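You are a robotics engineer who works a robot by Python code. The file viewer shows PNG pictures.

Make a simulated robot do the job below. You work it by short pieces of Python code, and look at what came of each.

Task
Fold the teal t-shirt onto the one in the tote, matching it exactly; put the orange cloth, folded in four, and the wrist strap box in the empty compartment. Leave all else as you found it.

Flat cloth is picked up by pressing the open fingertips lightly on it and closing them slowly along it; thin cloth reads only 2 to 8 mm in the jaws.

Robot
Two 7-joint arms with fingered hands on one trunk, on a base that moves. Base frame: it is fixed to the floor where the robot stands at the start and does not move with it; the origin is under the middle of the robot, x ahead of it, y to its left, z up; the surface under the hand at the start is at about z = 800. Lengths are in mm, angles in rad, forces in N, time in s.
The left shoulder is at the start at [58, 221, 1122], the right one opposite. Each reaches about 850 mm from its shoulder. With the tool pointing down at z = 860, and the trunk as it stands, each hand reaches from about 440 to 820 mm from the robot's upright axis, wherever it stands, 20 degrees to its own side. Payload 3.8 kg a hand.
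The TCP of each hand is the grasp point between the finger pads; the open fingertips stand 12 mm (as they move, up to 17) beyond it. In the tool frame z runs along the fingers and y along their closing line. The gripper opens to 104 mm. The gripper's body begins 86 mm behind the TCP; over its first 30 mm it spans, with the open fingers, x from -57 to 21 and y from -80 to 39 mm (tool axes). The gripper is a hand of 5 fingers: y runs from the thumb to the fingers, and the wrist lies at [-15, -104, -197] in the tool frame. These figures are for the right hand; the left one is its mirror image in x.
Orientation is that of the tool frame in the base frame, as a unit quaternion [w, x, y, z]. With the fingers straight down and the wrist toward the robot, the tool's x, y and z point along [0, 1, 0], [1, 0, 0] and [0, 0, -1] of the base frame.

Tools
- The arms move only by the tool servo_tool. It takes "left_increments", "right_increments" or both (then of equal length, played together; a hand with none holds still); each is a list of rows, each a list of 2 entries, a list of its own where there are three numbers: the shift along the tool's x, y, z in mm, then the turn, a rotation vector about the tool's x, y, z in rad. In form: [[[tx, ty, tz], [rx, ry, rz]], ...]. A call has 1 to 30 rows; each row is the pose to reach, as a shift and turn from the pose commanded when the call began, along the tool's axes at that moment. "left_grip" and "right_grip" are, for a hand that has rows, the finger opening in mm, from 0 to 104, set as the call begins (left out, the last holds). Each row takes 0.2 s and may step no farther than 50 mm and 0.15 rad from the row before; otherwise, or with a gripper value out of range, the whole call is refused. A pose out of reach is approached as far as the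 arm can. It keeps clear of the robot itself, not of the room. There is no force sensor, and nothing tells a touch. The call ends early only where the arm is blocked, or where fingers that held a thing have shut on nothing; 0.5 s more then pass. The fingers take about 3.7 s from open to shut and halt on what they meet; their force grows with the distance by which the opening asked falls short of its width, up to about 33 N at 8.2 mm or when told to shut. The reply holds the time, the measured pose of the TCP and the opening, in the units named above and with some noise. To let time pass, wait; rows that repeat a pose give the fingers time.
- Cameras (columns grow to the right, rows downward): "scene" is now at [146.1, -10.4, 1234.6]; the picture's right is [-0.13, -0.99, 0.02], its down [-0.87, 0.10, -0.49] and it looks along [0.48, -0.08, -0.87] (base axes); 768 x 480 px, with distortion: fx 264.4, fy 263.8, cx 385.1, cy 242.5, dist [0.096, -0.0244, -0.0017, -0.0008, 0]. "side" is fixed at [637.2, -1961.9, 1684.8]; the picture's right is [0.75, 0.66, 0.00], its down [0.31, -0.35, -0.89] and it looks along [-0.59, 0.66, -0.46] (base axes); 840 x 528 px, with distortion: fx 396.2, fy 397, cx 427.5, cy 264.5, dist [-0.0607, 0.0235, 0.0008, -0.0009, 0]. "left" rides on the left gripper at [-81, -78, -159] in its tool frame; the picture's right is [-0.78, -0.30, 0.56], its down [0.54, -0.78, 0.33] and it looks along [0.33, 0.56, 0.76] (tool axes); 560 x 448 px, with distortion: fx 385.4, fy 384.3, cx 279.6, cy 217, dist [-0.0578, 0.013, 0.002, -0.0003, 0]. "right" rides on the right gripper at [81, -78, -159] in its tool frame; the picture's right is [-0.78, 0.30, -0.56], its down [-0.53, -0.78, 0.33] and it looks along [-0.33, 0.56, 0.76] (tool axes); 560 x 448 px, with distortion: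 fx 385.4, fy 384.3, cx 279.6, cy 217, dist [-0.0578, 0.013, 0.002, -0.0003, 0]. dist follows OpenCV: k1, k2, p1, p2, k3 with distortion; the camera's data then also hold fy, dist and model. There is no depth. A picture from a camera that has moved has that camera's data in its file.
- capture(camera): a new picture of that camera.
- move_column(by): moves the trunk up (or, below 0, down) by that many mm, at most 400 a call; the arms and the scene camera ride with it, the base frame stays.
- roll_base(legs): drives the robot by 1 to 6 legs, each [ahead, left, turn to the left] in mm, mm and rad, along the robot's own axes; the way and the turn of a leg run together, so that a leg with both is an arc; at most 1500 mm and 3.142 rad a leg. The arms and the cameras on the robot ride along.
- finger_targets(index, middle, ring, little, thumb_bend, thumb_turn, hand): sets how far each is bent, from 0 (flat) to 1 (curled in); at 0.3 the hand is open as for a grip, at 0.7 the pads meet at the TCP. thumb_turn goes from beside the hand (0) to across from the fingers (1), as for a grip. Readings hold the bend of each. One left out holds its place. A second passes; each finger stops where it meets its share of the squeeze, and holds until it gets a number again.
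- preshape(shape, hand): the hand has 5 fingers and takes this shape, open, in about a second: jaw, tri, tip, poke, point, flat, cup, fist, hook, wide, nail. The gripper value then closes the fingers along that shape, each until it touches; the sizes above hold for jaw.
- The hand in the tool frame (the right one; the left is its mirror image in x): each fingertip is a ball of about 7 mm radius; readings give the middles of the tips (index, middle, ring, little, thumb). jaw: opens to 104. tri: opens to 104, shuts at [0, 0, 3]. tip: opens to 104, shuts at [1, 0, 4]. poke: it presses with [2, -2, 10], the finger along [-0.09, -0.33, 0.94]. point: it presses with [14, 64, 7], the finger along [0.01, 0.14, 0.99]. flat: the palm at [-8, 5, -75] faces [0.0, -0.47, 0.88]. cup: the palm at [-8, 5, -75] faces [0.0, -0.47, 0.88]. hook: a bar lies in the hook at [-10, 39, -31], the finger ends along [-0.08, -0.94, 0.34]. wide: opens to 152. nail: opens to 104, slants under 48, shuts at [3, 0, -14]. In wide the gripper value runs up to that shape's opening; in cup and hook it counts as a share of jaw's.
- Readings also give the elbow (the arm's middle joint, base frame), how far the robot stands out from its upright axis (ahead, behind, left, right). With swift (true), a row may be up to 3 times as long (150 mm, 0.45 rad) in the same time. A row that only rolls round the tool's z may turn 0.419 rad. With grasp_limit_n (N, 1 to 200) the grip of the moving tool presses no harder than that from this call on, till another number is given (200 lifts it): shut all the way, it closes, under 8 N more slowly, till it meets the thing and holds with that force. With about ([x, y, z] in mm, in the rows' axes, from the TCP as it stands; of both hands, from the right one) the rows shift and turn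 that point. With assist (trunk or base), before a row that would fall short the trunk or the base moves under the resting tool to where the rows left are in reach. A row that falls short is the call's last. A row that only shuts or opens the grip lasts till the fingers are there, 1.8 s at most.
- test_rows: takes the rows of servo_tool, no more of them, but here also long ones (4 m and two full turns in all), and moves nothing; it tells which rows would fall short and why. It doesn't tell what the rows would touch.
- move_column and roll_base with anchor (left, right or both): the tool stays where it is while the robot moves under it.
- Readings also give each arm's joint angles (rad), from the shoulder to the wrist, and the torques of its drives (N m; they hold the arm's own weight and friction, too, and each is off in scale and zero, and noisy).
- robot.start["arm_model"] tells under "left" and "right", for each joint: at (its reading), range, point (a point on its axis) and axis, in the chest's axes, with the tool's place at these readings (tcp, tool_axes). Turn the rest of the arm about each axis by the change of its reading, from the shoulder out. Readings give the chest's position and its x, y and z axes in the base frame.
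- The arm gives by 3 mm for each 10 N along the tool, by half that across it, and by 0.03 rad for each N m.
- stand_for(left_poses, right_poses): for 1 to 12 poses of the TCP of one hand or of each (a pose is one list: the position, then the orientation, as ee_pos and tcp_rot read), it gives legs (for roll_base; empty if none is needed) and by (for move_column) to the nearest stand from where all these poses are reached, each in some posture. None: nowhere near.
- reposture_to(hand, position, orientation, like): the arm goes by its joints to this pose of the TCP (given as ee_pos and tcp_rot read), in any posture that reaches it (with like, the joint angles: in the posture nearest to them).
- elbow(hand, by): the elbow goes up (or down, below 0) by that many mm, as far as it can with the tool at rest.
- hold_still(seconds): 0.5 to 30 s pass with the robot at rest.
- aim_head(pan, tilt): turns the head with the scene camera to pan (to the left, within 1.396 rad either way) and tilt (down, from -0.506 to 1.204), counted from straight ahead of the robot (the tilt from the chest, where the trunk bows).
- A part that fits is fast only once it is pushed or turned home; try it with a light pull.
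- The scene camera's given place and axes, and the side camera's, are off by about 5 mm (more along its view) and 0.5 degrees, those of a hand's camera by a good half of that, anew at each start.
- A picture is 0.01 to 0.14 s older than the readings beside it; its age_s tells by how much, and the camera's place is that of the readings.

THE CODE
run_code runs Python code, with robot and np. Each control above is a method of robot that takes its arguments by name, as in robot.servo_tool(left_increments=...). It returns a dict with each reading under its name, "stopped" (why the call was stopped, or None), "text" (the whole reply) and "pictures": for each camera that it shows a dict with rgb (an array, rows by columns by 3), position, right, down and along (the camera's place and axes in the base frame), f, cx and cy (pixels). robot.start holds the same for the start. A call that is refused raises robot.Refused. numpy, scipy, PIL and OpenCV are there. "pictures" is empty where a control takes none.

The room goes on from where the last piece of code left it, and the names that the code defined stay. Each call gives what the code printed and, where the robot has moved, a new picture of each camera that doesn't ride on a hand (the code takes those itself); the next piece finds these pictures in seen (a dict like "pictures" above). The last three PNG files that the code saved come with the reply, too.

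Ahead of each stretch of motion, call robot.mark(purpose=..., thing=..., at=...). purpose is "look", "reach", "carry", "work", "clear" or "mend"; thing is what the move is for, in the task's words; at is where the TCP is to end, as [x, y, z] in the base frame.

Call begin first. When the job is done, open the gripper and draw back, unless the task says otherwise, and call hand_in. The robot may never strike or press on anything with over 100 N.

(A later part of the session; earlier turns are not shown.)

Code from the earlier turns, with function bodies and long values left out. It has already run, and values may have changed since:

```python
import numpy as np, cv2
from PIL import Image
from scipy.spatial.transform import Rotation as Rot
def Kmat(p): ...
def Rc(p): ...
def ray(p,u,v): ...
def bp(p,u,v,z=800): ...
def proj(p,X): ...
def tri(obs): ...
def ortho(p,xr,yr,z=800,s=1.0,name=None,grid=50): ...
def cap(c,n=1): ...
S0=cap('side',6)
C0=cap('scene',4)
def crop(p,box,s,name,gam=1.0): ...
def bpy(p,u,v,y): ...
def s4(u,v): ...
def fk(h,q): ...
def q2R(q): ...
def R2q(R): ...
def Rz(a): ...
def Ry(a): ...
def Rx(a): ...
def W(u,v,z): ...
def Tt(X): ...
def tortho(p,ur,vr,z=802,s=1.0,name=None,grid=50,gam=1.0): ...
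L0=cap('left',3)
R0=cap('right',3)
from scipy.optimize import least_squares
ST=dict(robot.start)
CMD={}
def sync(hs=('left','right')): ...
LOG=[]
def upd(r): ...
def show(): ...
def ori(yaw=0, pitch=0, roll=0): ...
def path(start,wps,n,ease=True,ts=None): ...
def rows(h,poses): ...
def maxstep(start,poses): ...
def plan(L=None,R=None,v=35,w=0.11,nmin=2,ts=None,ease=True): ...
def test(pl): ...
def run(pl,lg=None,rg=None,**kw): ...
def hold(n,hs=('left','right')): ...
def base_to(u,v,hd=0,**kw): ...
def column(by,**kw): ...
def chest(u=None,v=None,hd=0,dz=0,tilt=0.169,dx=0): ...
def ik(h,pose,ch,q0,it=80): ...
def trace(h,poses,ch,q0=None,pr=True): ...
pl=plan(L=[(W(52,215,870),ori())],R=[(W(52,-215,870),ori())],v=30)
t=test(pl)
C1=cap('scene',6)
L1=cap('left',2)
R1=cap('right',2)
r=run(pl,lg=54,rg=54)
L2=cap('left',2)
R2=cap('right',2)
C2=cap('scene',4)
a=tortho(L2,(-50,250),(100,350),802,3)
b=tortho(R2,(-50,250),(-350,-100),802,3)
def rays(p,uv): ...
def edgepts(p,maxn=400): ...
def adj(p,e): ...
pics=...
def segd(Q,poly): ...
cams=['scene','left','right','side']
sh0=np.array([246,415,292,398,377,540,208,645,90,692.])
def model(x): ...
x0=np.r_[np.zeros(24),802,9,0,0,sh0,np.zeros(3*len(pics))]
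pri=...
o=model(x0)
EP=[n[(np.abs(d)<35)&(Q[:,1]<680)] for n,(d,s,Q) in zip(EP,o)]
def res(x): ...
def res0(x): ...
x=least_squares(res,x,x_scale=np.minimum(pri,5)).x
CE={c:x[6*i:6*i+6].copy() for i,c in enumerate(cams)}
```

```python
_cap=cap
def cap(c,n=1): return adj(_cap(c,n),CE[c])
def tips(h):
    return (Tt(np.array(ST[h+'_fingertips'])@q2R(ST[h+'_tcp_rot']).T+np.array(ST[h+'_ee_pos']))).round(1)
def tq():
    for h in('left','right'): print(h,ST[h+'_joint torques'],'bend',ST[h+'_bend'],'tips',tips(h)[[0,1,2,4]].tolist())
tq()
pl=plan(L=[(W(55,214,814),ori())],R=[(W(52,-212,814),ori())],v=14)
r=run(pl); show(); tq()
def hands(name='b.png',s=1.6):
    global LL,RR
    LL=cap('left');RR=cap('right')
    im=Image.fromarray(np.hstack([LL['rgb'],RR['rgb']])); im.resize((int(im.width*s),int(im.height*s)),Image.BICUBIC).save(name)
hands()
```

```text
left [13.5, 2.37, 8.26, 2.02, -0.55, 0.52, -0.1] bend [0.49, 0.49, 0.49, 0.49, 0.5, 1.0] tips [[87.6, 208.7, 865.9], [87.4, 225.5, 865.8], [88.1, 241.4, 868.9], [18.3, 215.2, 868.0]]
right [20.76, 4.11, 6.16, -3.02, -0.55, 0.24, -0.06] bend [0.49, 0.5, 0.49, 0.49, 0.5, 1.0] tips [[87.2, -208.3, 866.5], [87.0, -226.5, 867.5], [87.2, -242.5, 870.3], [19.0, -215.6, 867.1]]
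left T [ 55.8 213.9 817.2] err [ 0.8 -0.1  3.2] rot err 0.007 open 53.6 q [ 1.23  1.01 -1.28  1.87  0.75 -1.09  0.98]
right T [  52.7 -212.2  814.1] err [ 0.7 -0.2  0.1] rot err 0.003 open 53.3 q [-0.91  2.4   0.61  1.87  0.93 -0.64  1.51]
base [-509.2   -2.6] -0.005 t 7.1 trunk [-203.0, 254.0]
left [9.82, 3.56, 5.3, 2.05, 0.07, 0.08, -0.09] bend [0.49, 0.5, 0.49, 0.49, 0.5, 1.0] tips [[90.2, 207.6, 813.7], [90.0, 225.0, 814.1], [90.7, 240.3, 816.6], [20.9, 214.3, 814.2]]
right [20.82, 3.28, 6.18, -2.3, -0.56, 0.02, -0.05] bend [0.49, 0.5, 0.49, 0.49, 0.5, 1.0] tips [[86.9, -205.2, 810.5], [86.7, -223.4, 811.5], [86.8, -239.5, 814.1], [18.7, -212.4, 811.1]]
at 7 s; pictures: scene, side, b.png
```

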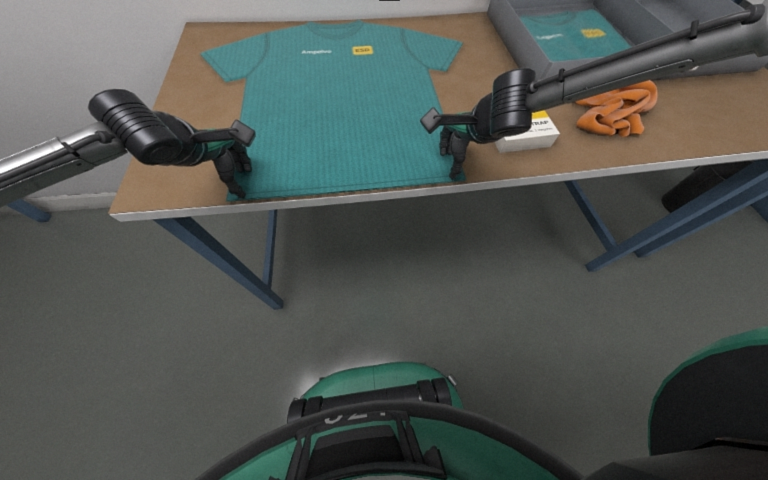

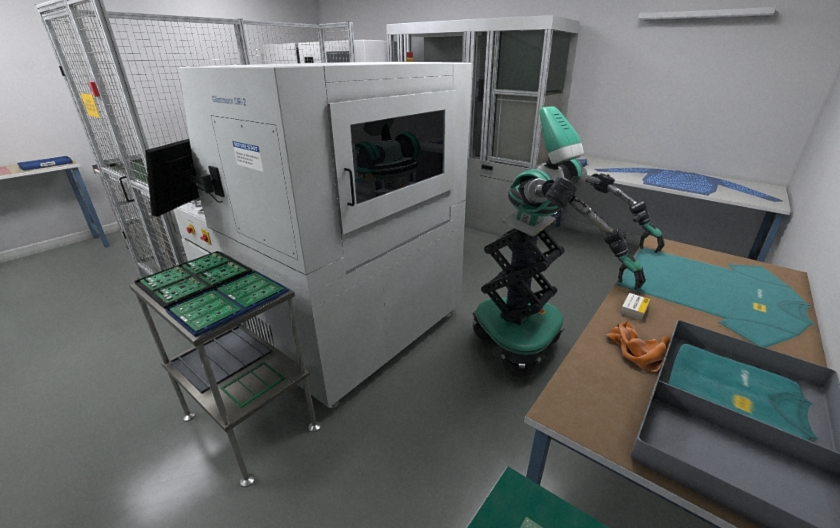

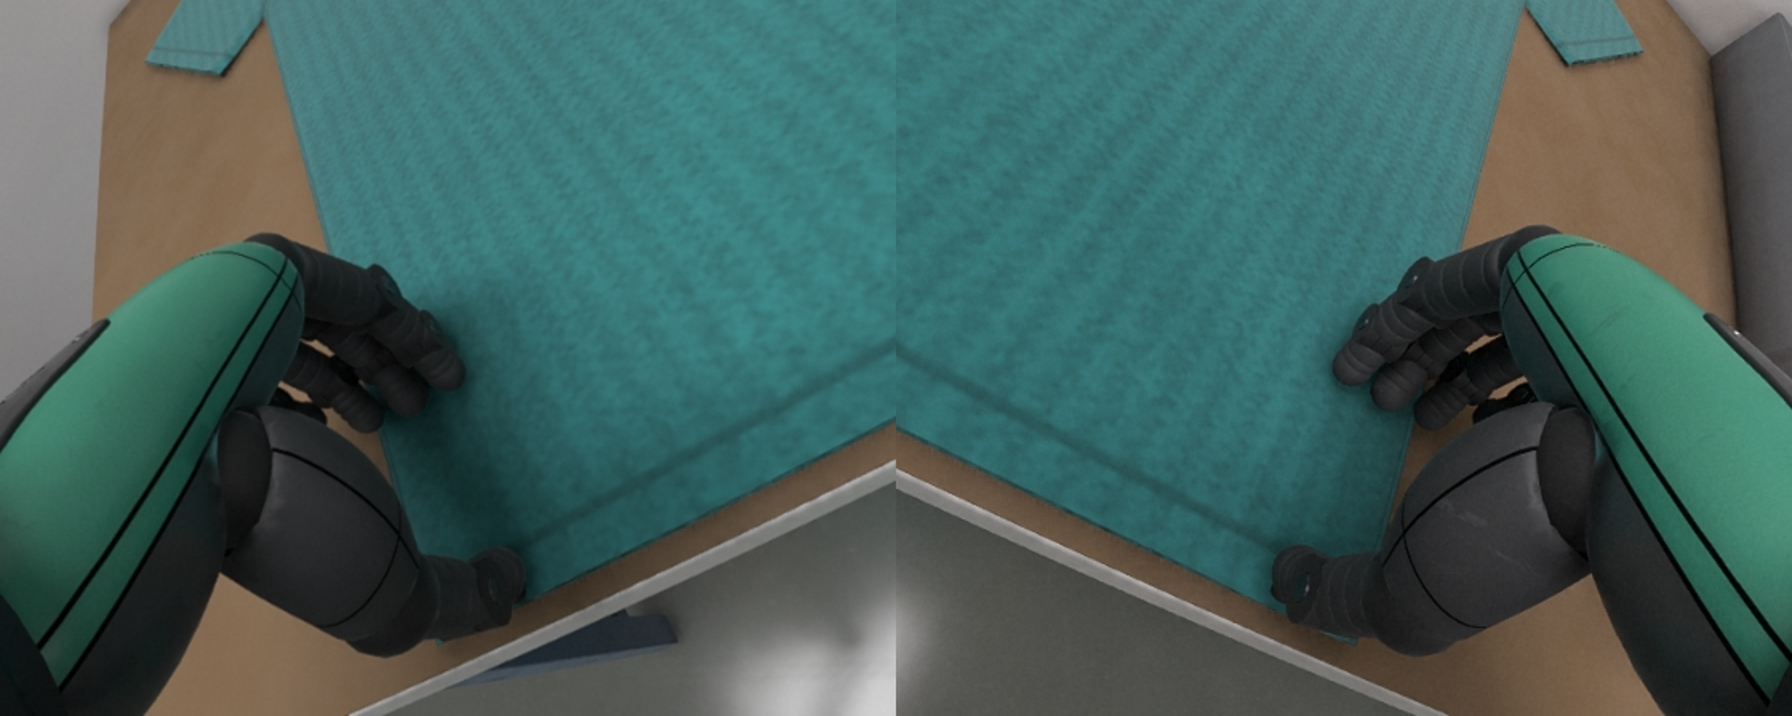

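```python
pl=plan(L=[(W(55,214,815),ori())],R=[(W(52,-212,808),ori())],v=4)
r=run(pl); show(); tq()
```

```text
left T [ 55.4 214.1 817.7] err [0.4 0.1 2.7] rot err 0.006 open 53.6 q [ 1.23  1.01 -1.28  1.87  0.75 -1.1   0.97]
right T [  52.6 -212.1  812.8] err [ 0.6 -0.1  4.8] rot err 0.003 open 54.0 q [-0.92  2.4   0.61  1.86  0.92 -0.64  1.52]
base [-509.2   -2.6] -0.005 t 8.0 trunk [-203.0, 254.0]
left [10.51, 2.83, 6.08, 1.55, -0.19, 0.21, -0.02] bend [0.49, 0.49, 0.49, 0.49, 0.49, 1.0] tips [[89.8, 207.8, 814.1], [89.9, 225.2, 814.4], [90.3, 240.5, 817.1], [20.5, 214.5, 814.7]]
right [14.35, 4.7, 3.28, -1.57, 0.0, 0.12, -0.04] bend [0.49, 0.5, 0.49, 0.49, 0.49, 1.0] tips [[86.8, -205.1, 809.2], [86.2, -222.5, 809.0], [86.7, -239.4, 812.8], [18.6, -212.3, 809.8]]
at 8 s; pictures: scene, side
```

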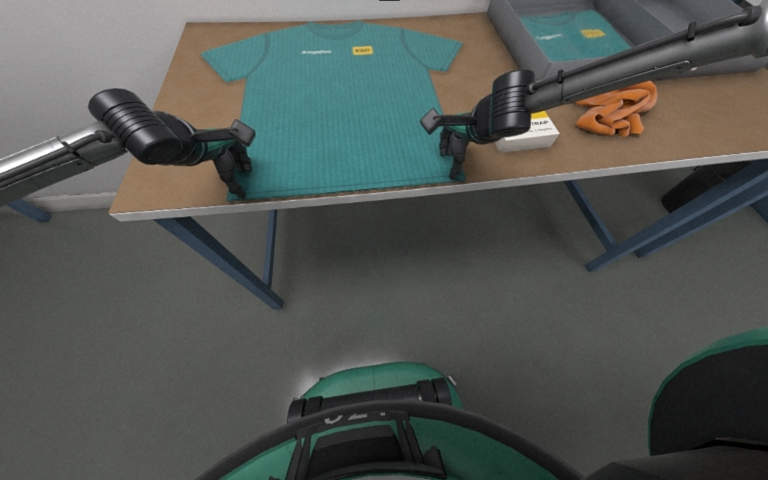

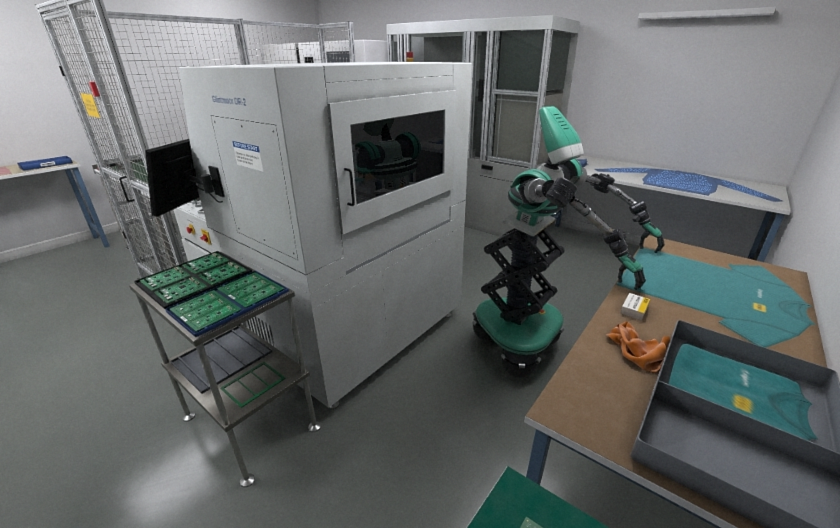

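```python
pl={'left':[(W(55,214,815),ori())]*12,'right':[(W(52,-212,810.5),ori())]*12}
r=run(pl,lg=0,rg=0); show(); tq(); hands()
```

```text
left T [ 55.1 214.  816.3] err [ 0.1 -0.   1.3] rot err 0.003 open 5.9 q [ 1.23  1.01 -1.28  1.87  0.75 -1.1   0.98]
right T [  53.  -211.6  813.5] err [1.  0.4 3. ] rot err 0.005 open 0.0 q [-0.91  2.4   0.61  1.87  0.92 -0.64  1.52]
base [-509.2   -2.5] -0.005 t 10.9 trunk [-203.0, 254.0]
left [11.15, 3.43, 7.05, 1.94, -0.44, 0.27, -0.12] bend [0.68, 0.72, 0.7, 0.7, 0.69, 1.0] tips [[67.3, 206.9, 814.7], [57.3, 226.6, 814.4], [60.7, 241.7, 816.3], [53.1, 211.4, 816.2]]
right [16.52, 2.67, 4.07, -2.03, -0.32, -0.2, -0.07] bend [0.7, 0.71, 0.72, 0.72, 0.68, 1.0] tips [[54.9, -205.6, 809.3], [55.7, -222.9, 810.9], [52.7, -239.2, 812.8], [43.1, -212.0, 811.0]]
at 12 s; pictures: scene, side, b.png
```

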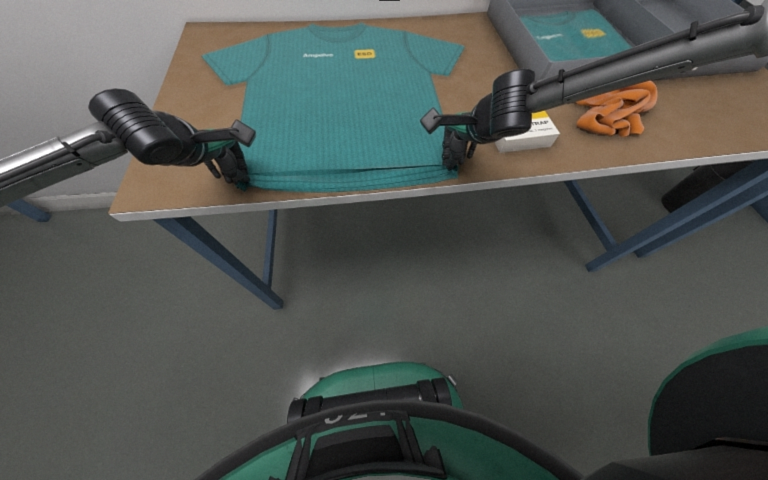

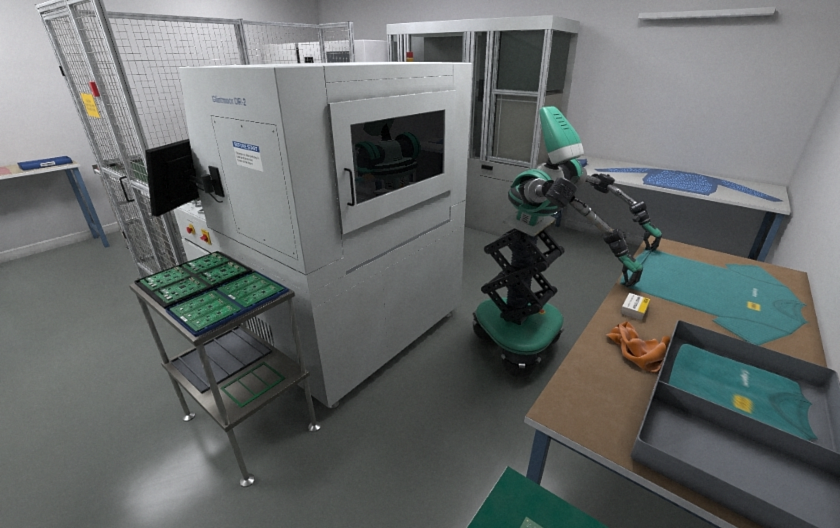

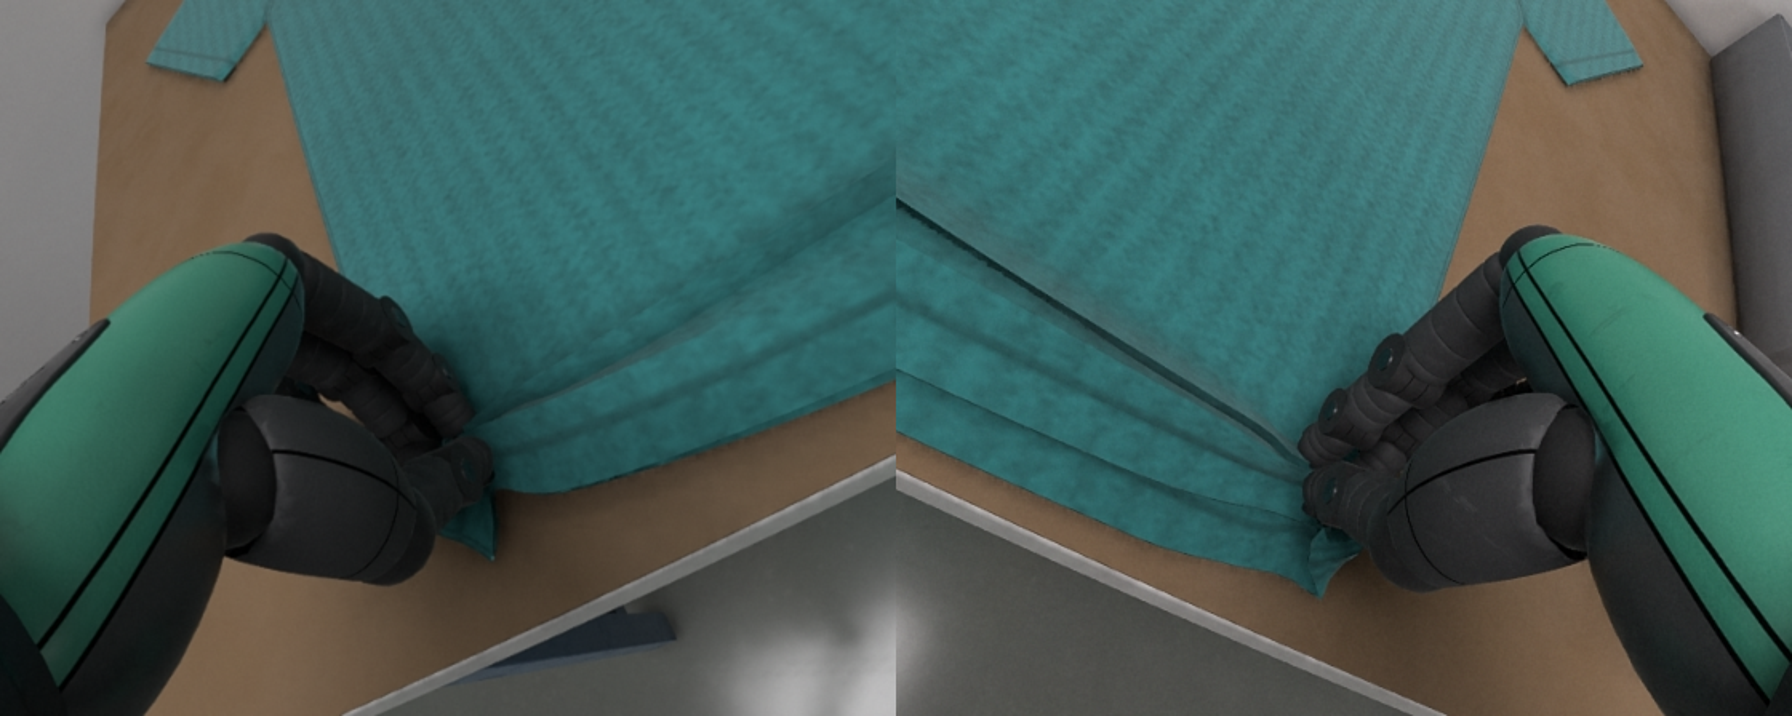

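```python
robot.mark(purpose='work',thing='teal t-shirt (turn it face down)',at=W(630,285,825).tolist())
pl=plan(L=[(W(57,214,840),ori()),(W(80,214,910),ori(0,0.1))],R=[(W(55,-212,836),ori()),(W(78,-212,905),ori(0,0.1))],v=18)
r=run(pl); show(); tq(); hands()
C=cap('scene',2); crop(C,(180,60,540,240),4,'a.png',0.8)
```

```text
left T [ 80.7 213.7 910.4] err [ 0.7 -0.3  0.4] rot err 0.003 open 0.0 q [ 1.37  1.02 -1.21  1.9   0.83 -1.19  0.92]
right T [  78.6 -212.4  905.3] err [ 0.6 -0.4  0.3] rot err 0.005 open 0.0 q [-0.71  2.37  0.62  1.9   1.07 -0.69  1.38]
base [-509.1   -2.6] -0.005 t 13.9 trunk [-203.0, 254.0]
left [13.37, 2.35, 8.61, 1.46, -0.64, 0.61, -0.02] bend [0.59, 0.76, 0.71, 0.71, 0.82, 1.0] tips [[99.9, 211.7, 906.2], [68.7, 223.3, 912.2], [81.6, 242.0, 909.5], [93.1, 212.2, 917.3]]
right [19.83, 5.16, 6.71, -3.52, -0.66, 0.09, -0.02] bend [0.7, 0.71, 0.72, 0.72, 0.69, 1.0] tips [[81.5, -204.8, 900.7], [80.6, -224.5, 901.5], [78.3, -240.0, 904.8], [70.1, -212.1, 901.8]]
at 14 s; pictures: scene, side, b.png, a.png
```

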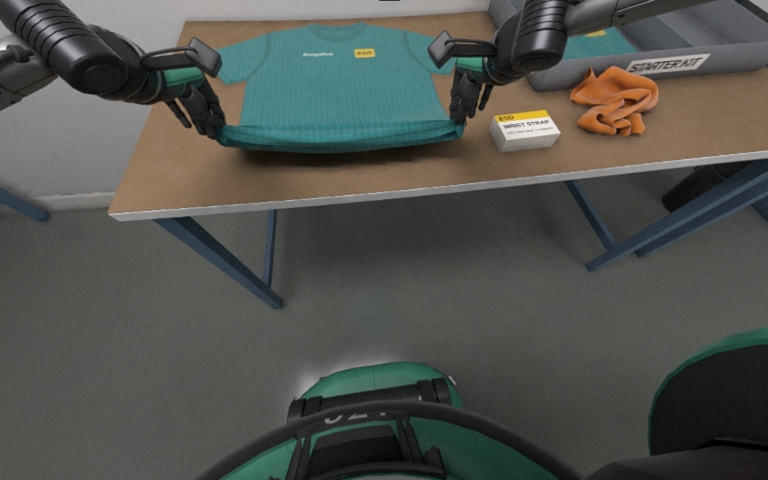

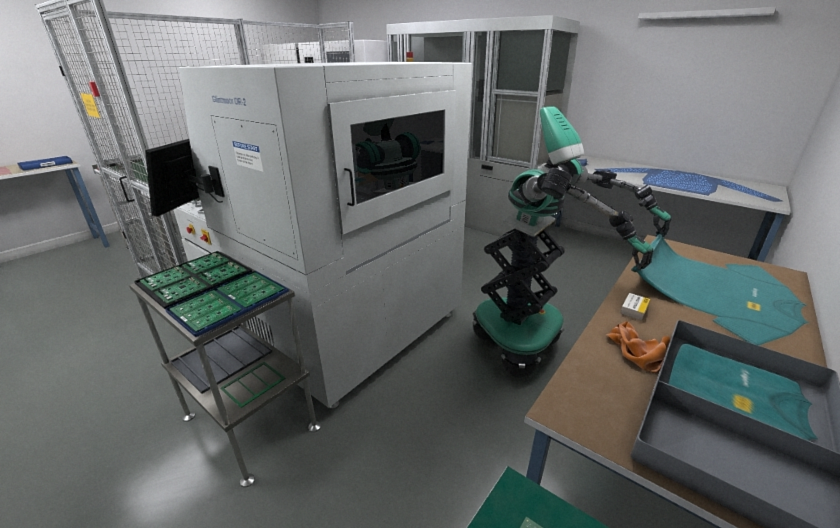

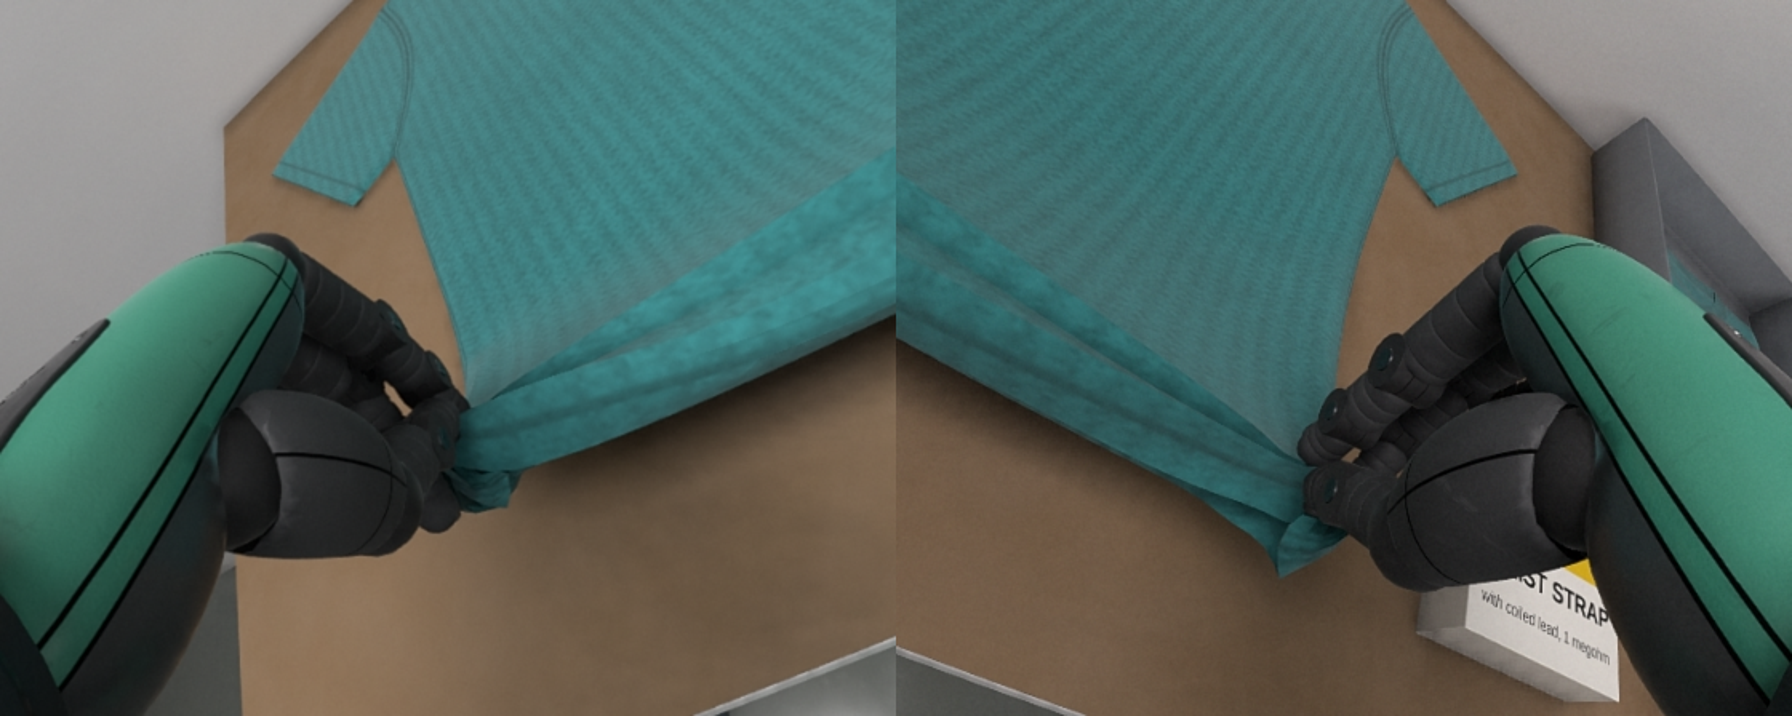

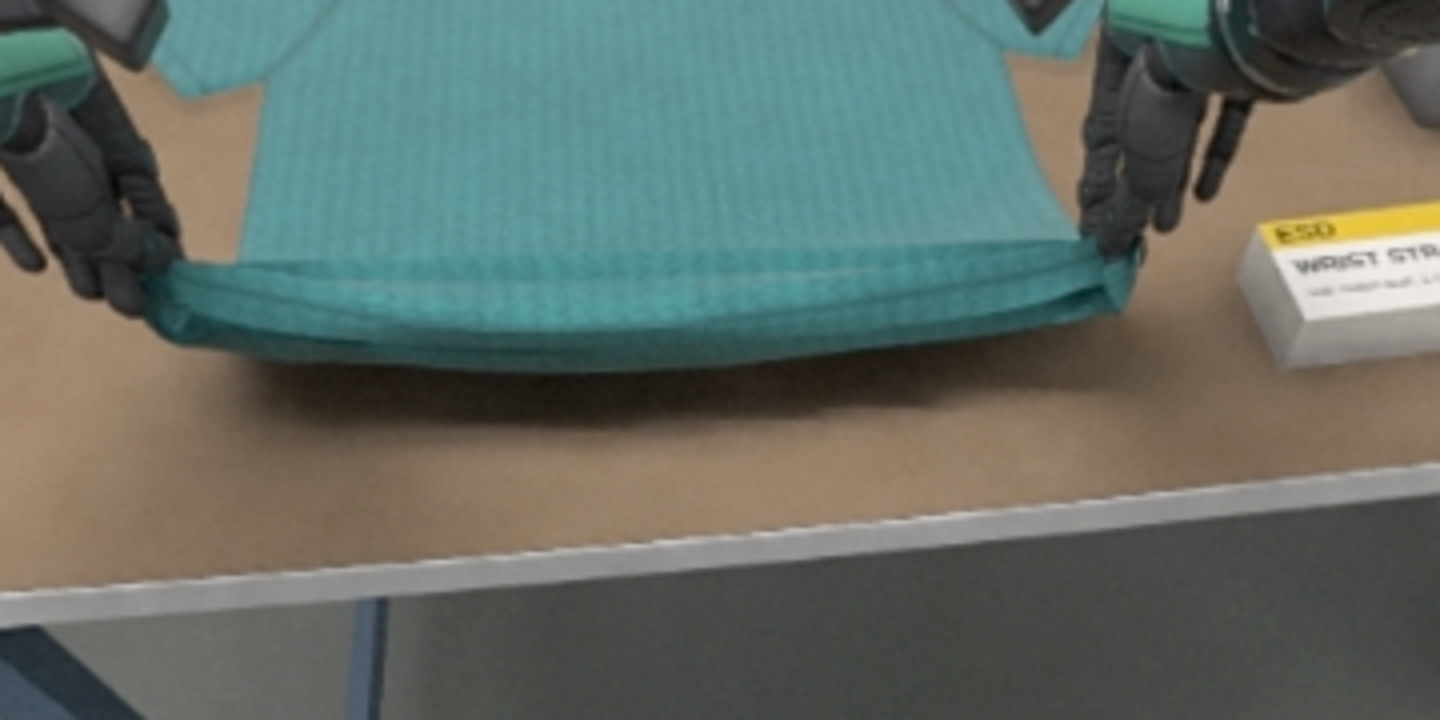

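```python
def both(wps,vc=0,half=212,dl=(0,0,0),dr=(0,0,-4)):
    return dict(L=[(W(u+dl[0],vc+half+dl[1],z+dl[2]),ori(0,p)) for u,z,p in wps],R=[(W(u+dr[0],vc-half+dr[1],z+dr[2]),ori(0,p)) for u,z,p in wps])
pl=plan(**both([(170,1050,0.35),(240,1270,0.75),(220,1490,1.05)],half=211,dl=(-8,0,0)),v=32)
test(pl)
r=run(pl); show(); tq(); hands()
S=cap('side',2); crop(S,(480,60,840,400),3.5,'a.png',0.8)
```

```text
test(26 rows): right hand would fall short: row 21, 22, 23, 24, 25, 26 (row 21: joint 2 at its end (1 is at the shoulder); short by 11.0 mm and 0.017 rad; another posture of the arm reaches the last pose; with assist the robot looks for a place from which the rows are in reach)
left fingertips at the last pose, as now bent (base frame): [[462.0, 171.0, 1503.0], [439.0, 181.0, 1481.0], [448.0, 200.0, 1490.0], [436.0, 214.0, 1498.0], [450.0, 171.0, 1504.0]]
right fingertips at the last pose, as now bent (base frame): [[488.0, -241.0, 1486.0], [489.0, -260.0, 1486.0], [486.0, -275.0, 1485.0], [477.0, -292.0, 1493.0], [482.0, -248.0, 1476.0]]
left T [ 227.   210.6 1413.4] err [ 15.   -0.4 -76.6] rot err 0.104 open 1.1 q [ 2.05  0.52 -1.    1.1   0.67 -0.93  0.56]
right T [ 236.6 -210.9 1398.3] err [ 16.6   0.1 -87.7] rot err 0.114 open 0.0 q [-0.81  2.56  1.54  1.09  0.94 -0.74  0.81]
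base [-509.2   -2.6] -0.005 t 19.2 trunk [-203.0, 254.0]
left [16.83, -0.13, 5.9, 2.3, -0.51, 1.14, 0.04] bend [0.62, 0.74, 0.71, 0.71, 0.78, 1.0] tips [[239.7, 204.7, 1422.5], [225.1, 221.8, 1410.0], [228.7, 239.5, 1414.6], [228.6, 209.6, 1425.4]]
right [24.75, 2.72, 6.49, -1.97, -0.99, 1.0, 0.01] bend [0.7, 0.71, 0.72, 0.72, 0.69, 1.0] tips [[241.9, -203.3, 1397.5], [241.9, -222.9, 1396.4], [236.9, -238.5, 1397.7], [233.6, -210.6, 1389.6]]
at 22 s; pictures: scene, side, b.png, a.png
```

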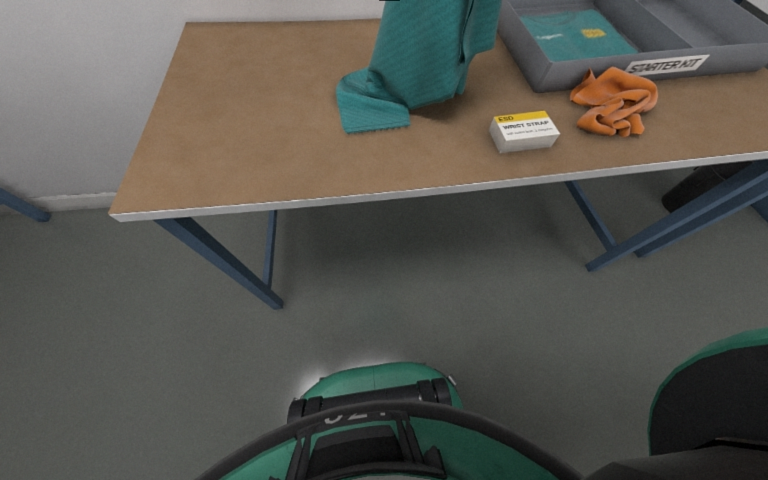

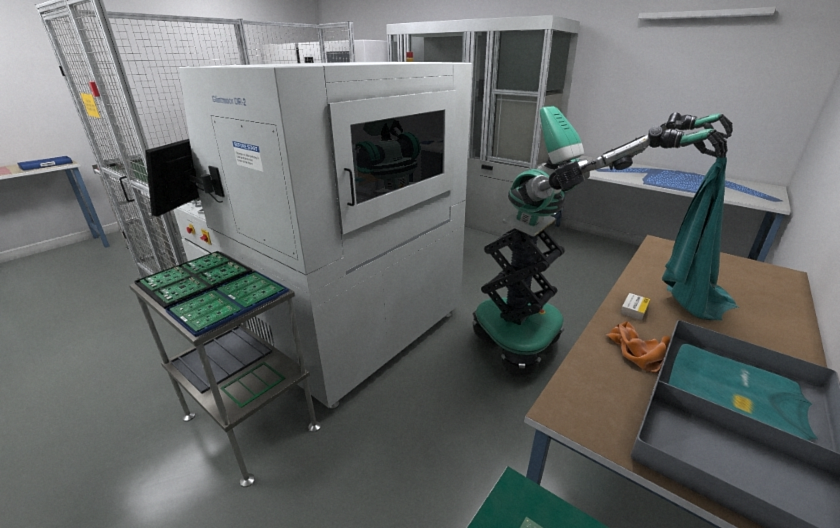

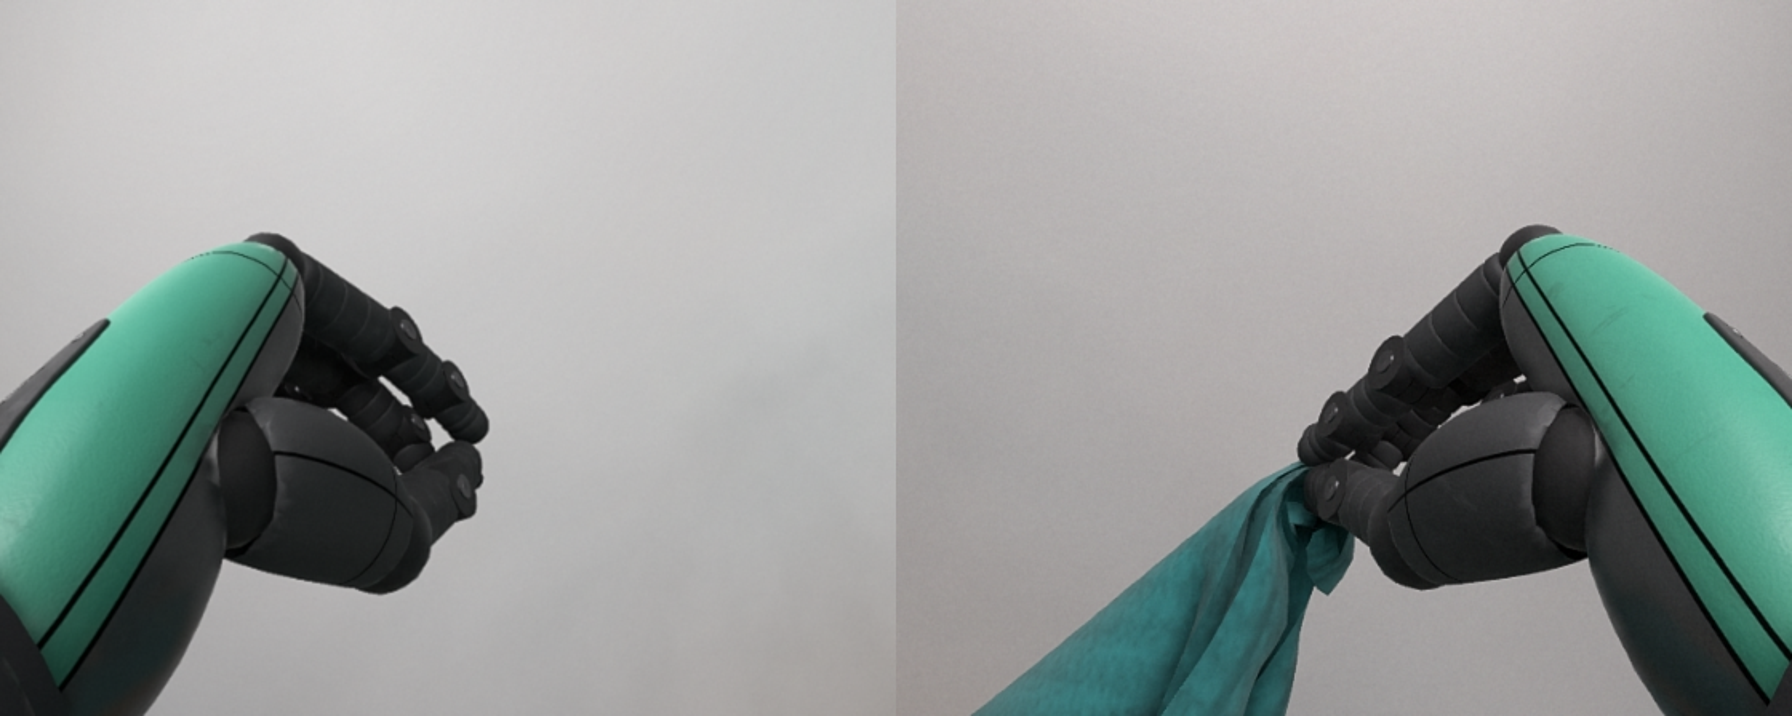

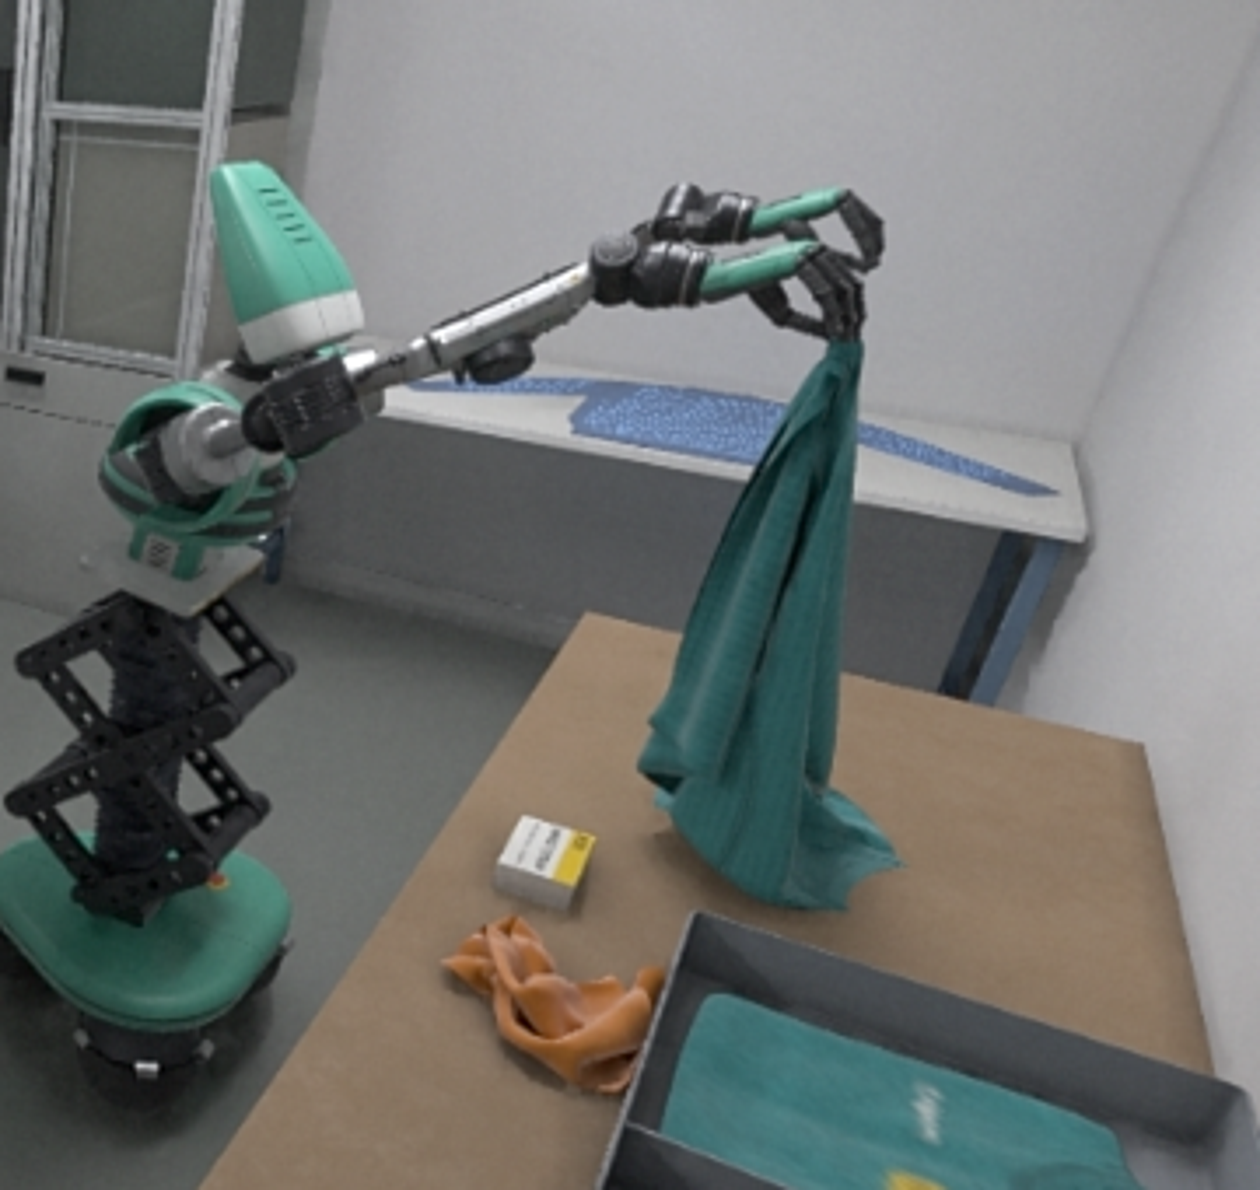

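```python
print(LOG[-1][:400])
sync()
def test(pl,pr=True):
    n=len(next(iter(pl.values()))); idx=np.unique(np.linspace(0,n-1,min(n,30)).round().astype(int))
    r=robot.test_rows(**{h+'_increments':rows(h,[pl[h][i] for i in idx]) for h in pl})
    ok=r['text'].startswith('every row is in reach')
    if pr: print('test(%d rows):'%n,[l for l in r['text'].split('\n') if 'fingertips' not in l])
    return ok
_run=run
def run(pl,lg=None,rg=None,force=False,**kw):
    if not force and not test(pl,False):
        test(pl); raise RuntimeError('not in reach, nothing moved')
    r=_run(pl,lg,rg,**kw)
    for h in pl:
        if np.linalg.norm(np.array(ST[h+'_ee_pos'])-CMD[h][0])>12: print('FELL SHORT',h,r['text'][:300]); sync(list(pl)); break
    return r
robot.mark(purpose='look',thing='teal t-shirt (loose hem corner)',at=ST['left_ee_pos'])
r=robot.aim_head(pan=-0.2,tilt=0.2); upd(r)
C=cap('scene',5); S=cap('side',5)
crop(C,(260,20,520,480),3.5,'a.png',0.6); crop(S,(640,130,760,340),6,'b.png',0.6)
```

```text
t: 19.2
left_ee_pos: [461.8, 171.9, 1413.4]
left_tcp_rot: [0.313, 0.608, 0.65, 0.331]
left_opening: 1.1
left_shape: jaw
left_bend: [0.62, 0.74, 0.71, 0.71, 0.78, 1.0]
left_fingertips: [[-5.9, 14.8, 5.0], [11.2, -3.8, 0.4], [28.9, 2.1, 0.6], [43.6, 5.1, -11.9], [-1.1, 10.7, -5.7]]
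left_joint angles: [2.047, 0.524, -0.998, 1.105, 0.668, -0.932, 0.562]
left_joint torques: [16.83, -0.13, 5.9, 2.3, -0.
at 24 s; pictures: scene, side, a.png, b.png
```

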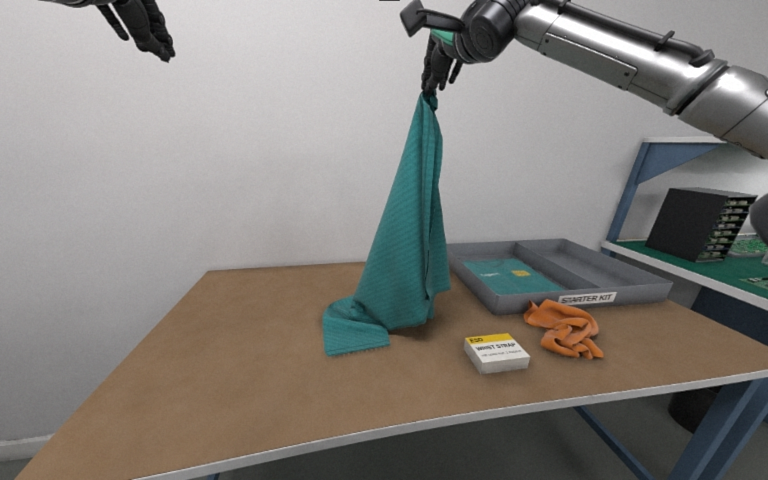

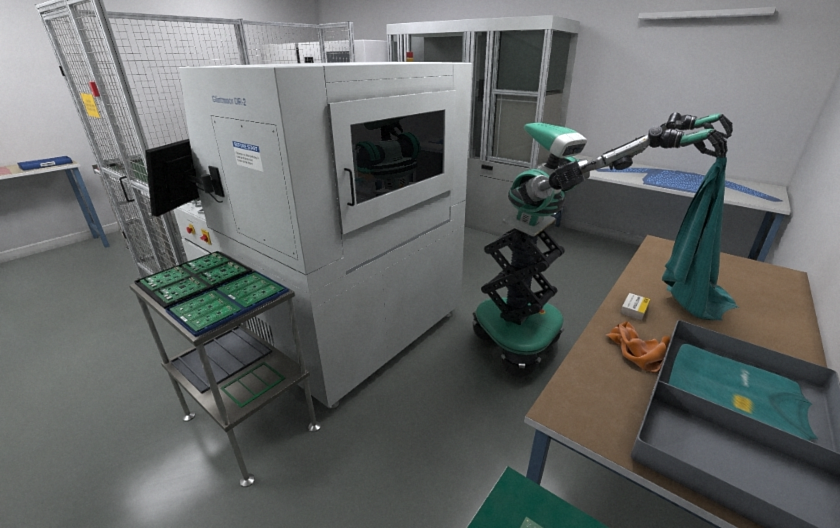

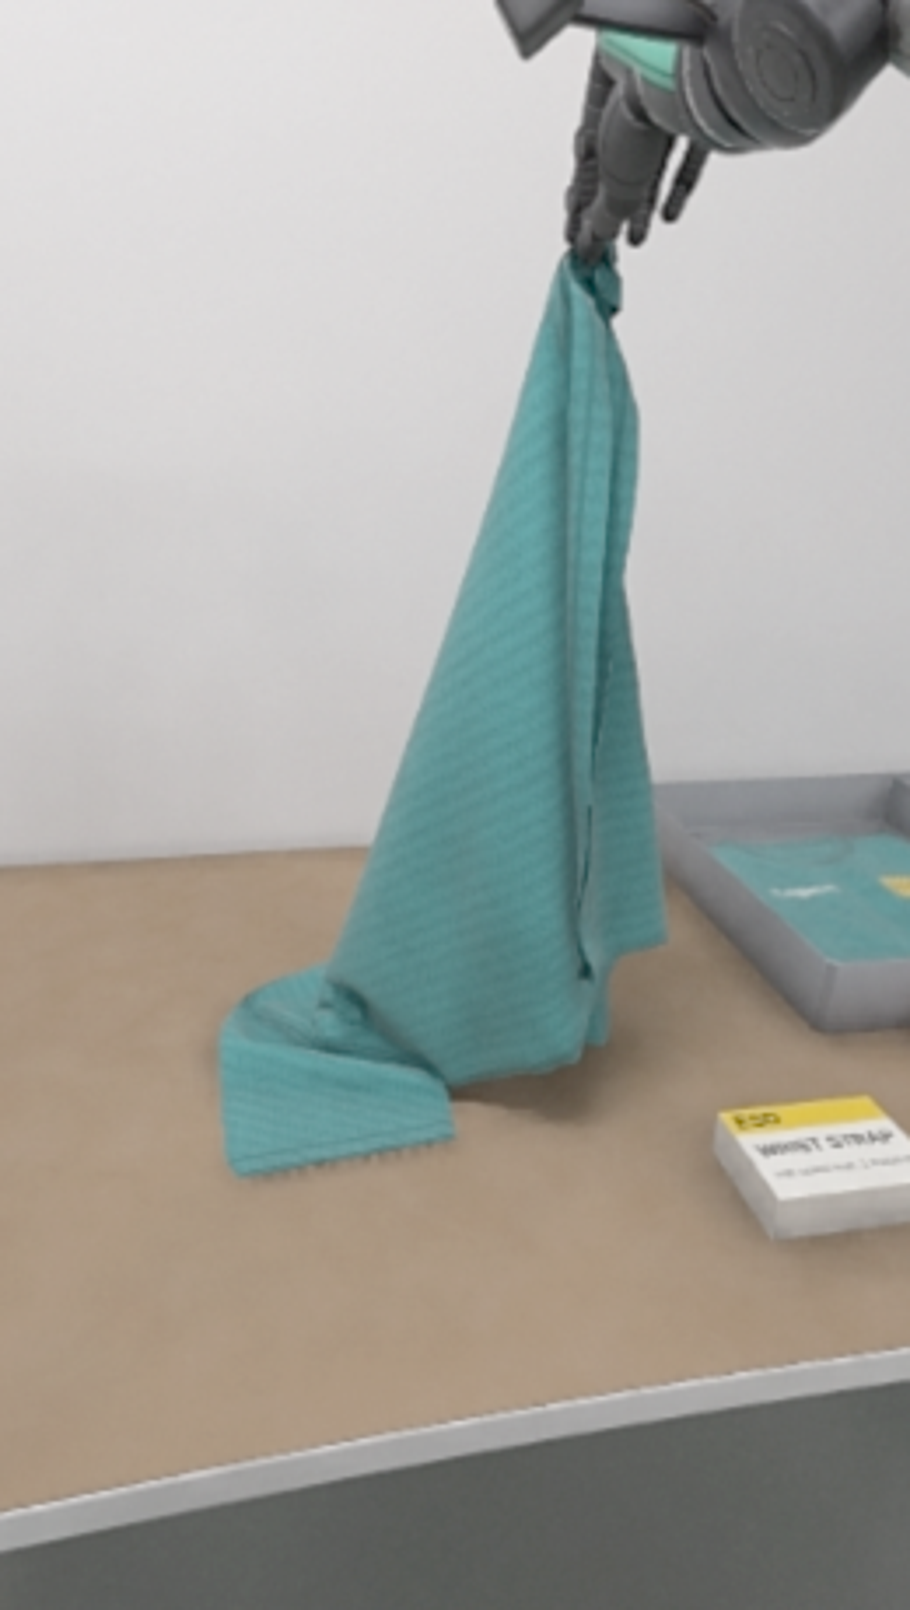

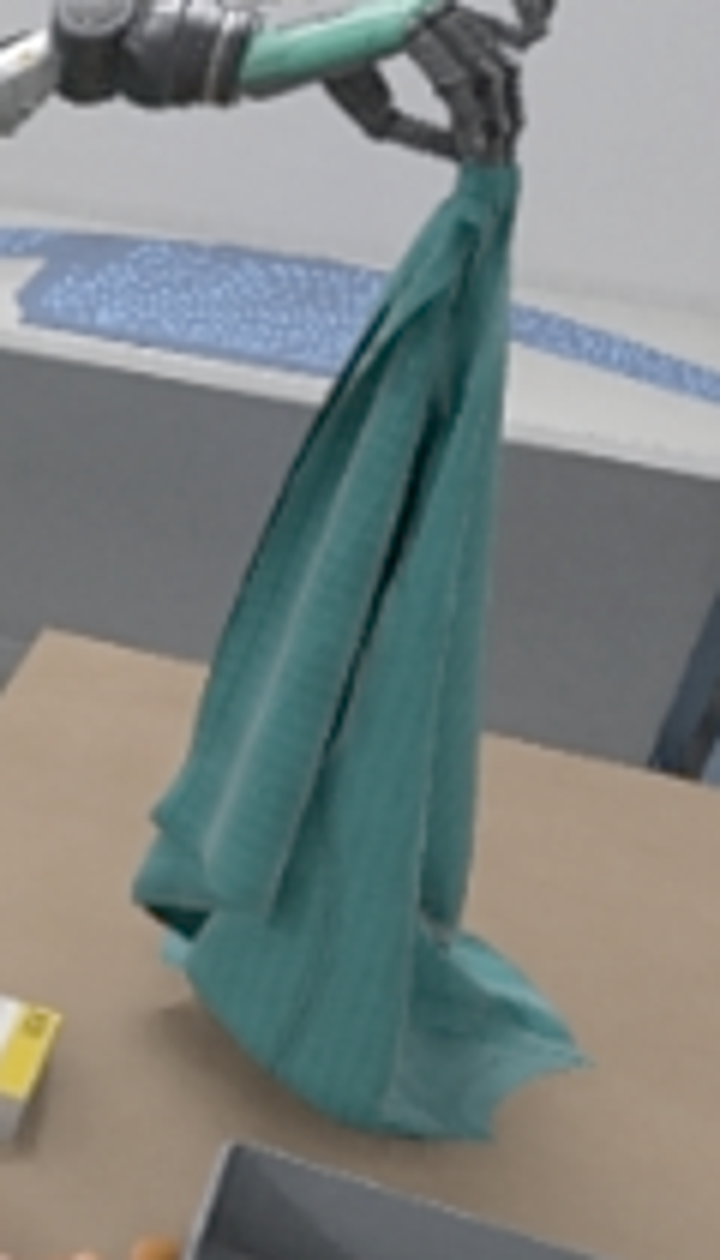

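```python
def uc(box,s,u,v): return box[0]+(u+0.5)/s-0.5, box[1]+(v+0.5)/s-0.5
crop(C,(380,220,470,350),10,'a.png',0.6); crop(S,(650,230,730,330),12,'b.png',0.6)
for nm,a,b in [('corner',(585,977),(155,822)),('right sleeve corner',(665,940),(268,918)),('pinch',(590,250),(490,160))]:
    X,rs=tri([(C,*uc((260,20),3.5,*a)),(S,*uc((640,130),6,*b))]); print(nm,Tt(X).round(),np.round(rs,1))
# model shirt from this view
a=tortho(C,(250,750),(-1150,-400),825,1.3,gam=0.8); b=tortho(adj(C1,CE['scene']),(250,750),(-1150,-400),825,1.3,gam=0.8)
Image.fromarray(np.vstack([a,b])).save('c.png')
C3=C;S3=S
```

```text
corner [ 175. -239.  948.] [1.3 1.3]
right sleeve corner [ 251. -327.  935.] [8. 8.]
pinch [ 239. -221. 1394.] [3.4 3.4]
at 24 s; pictures: a.png, b.png, c.png
```

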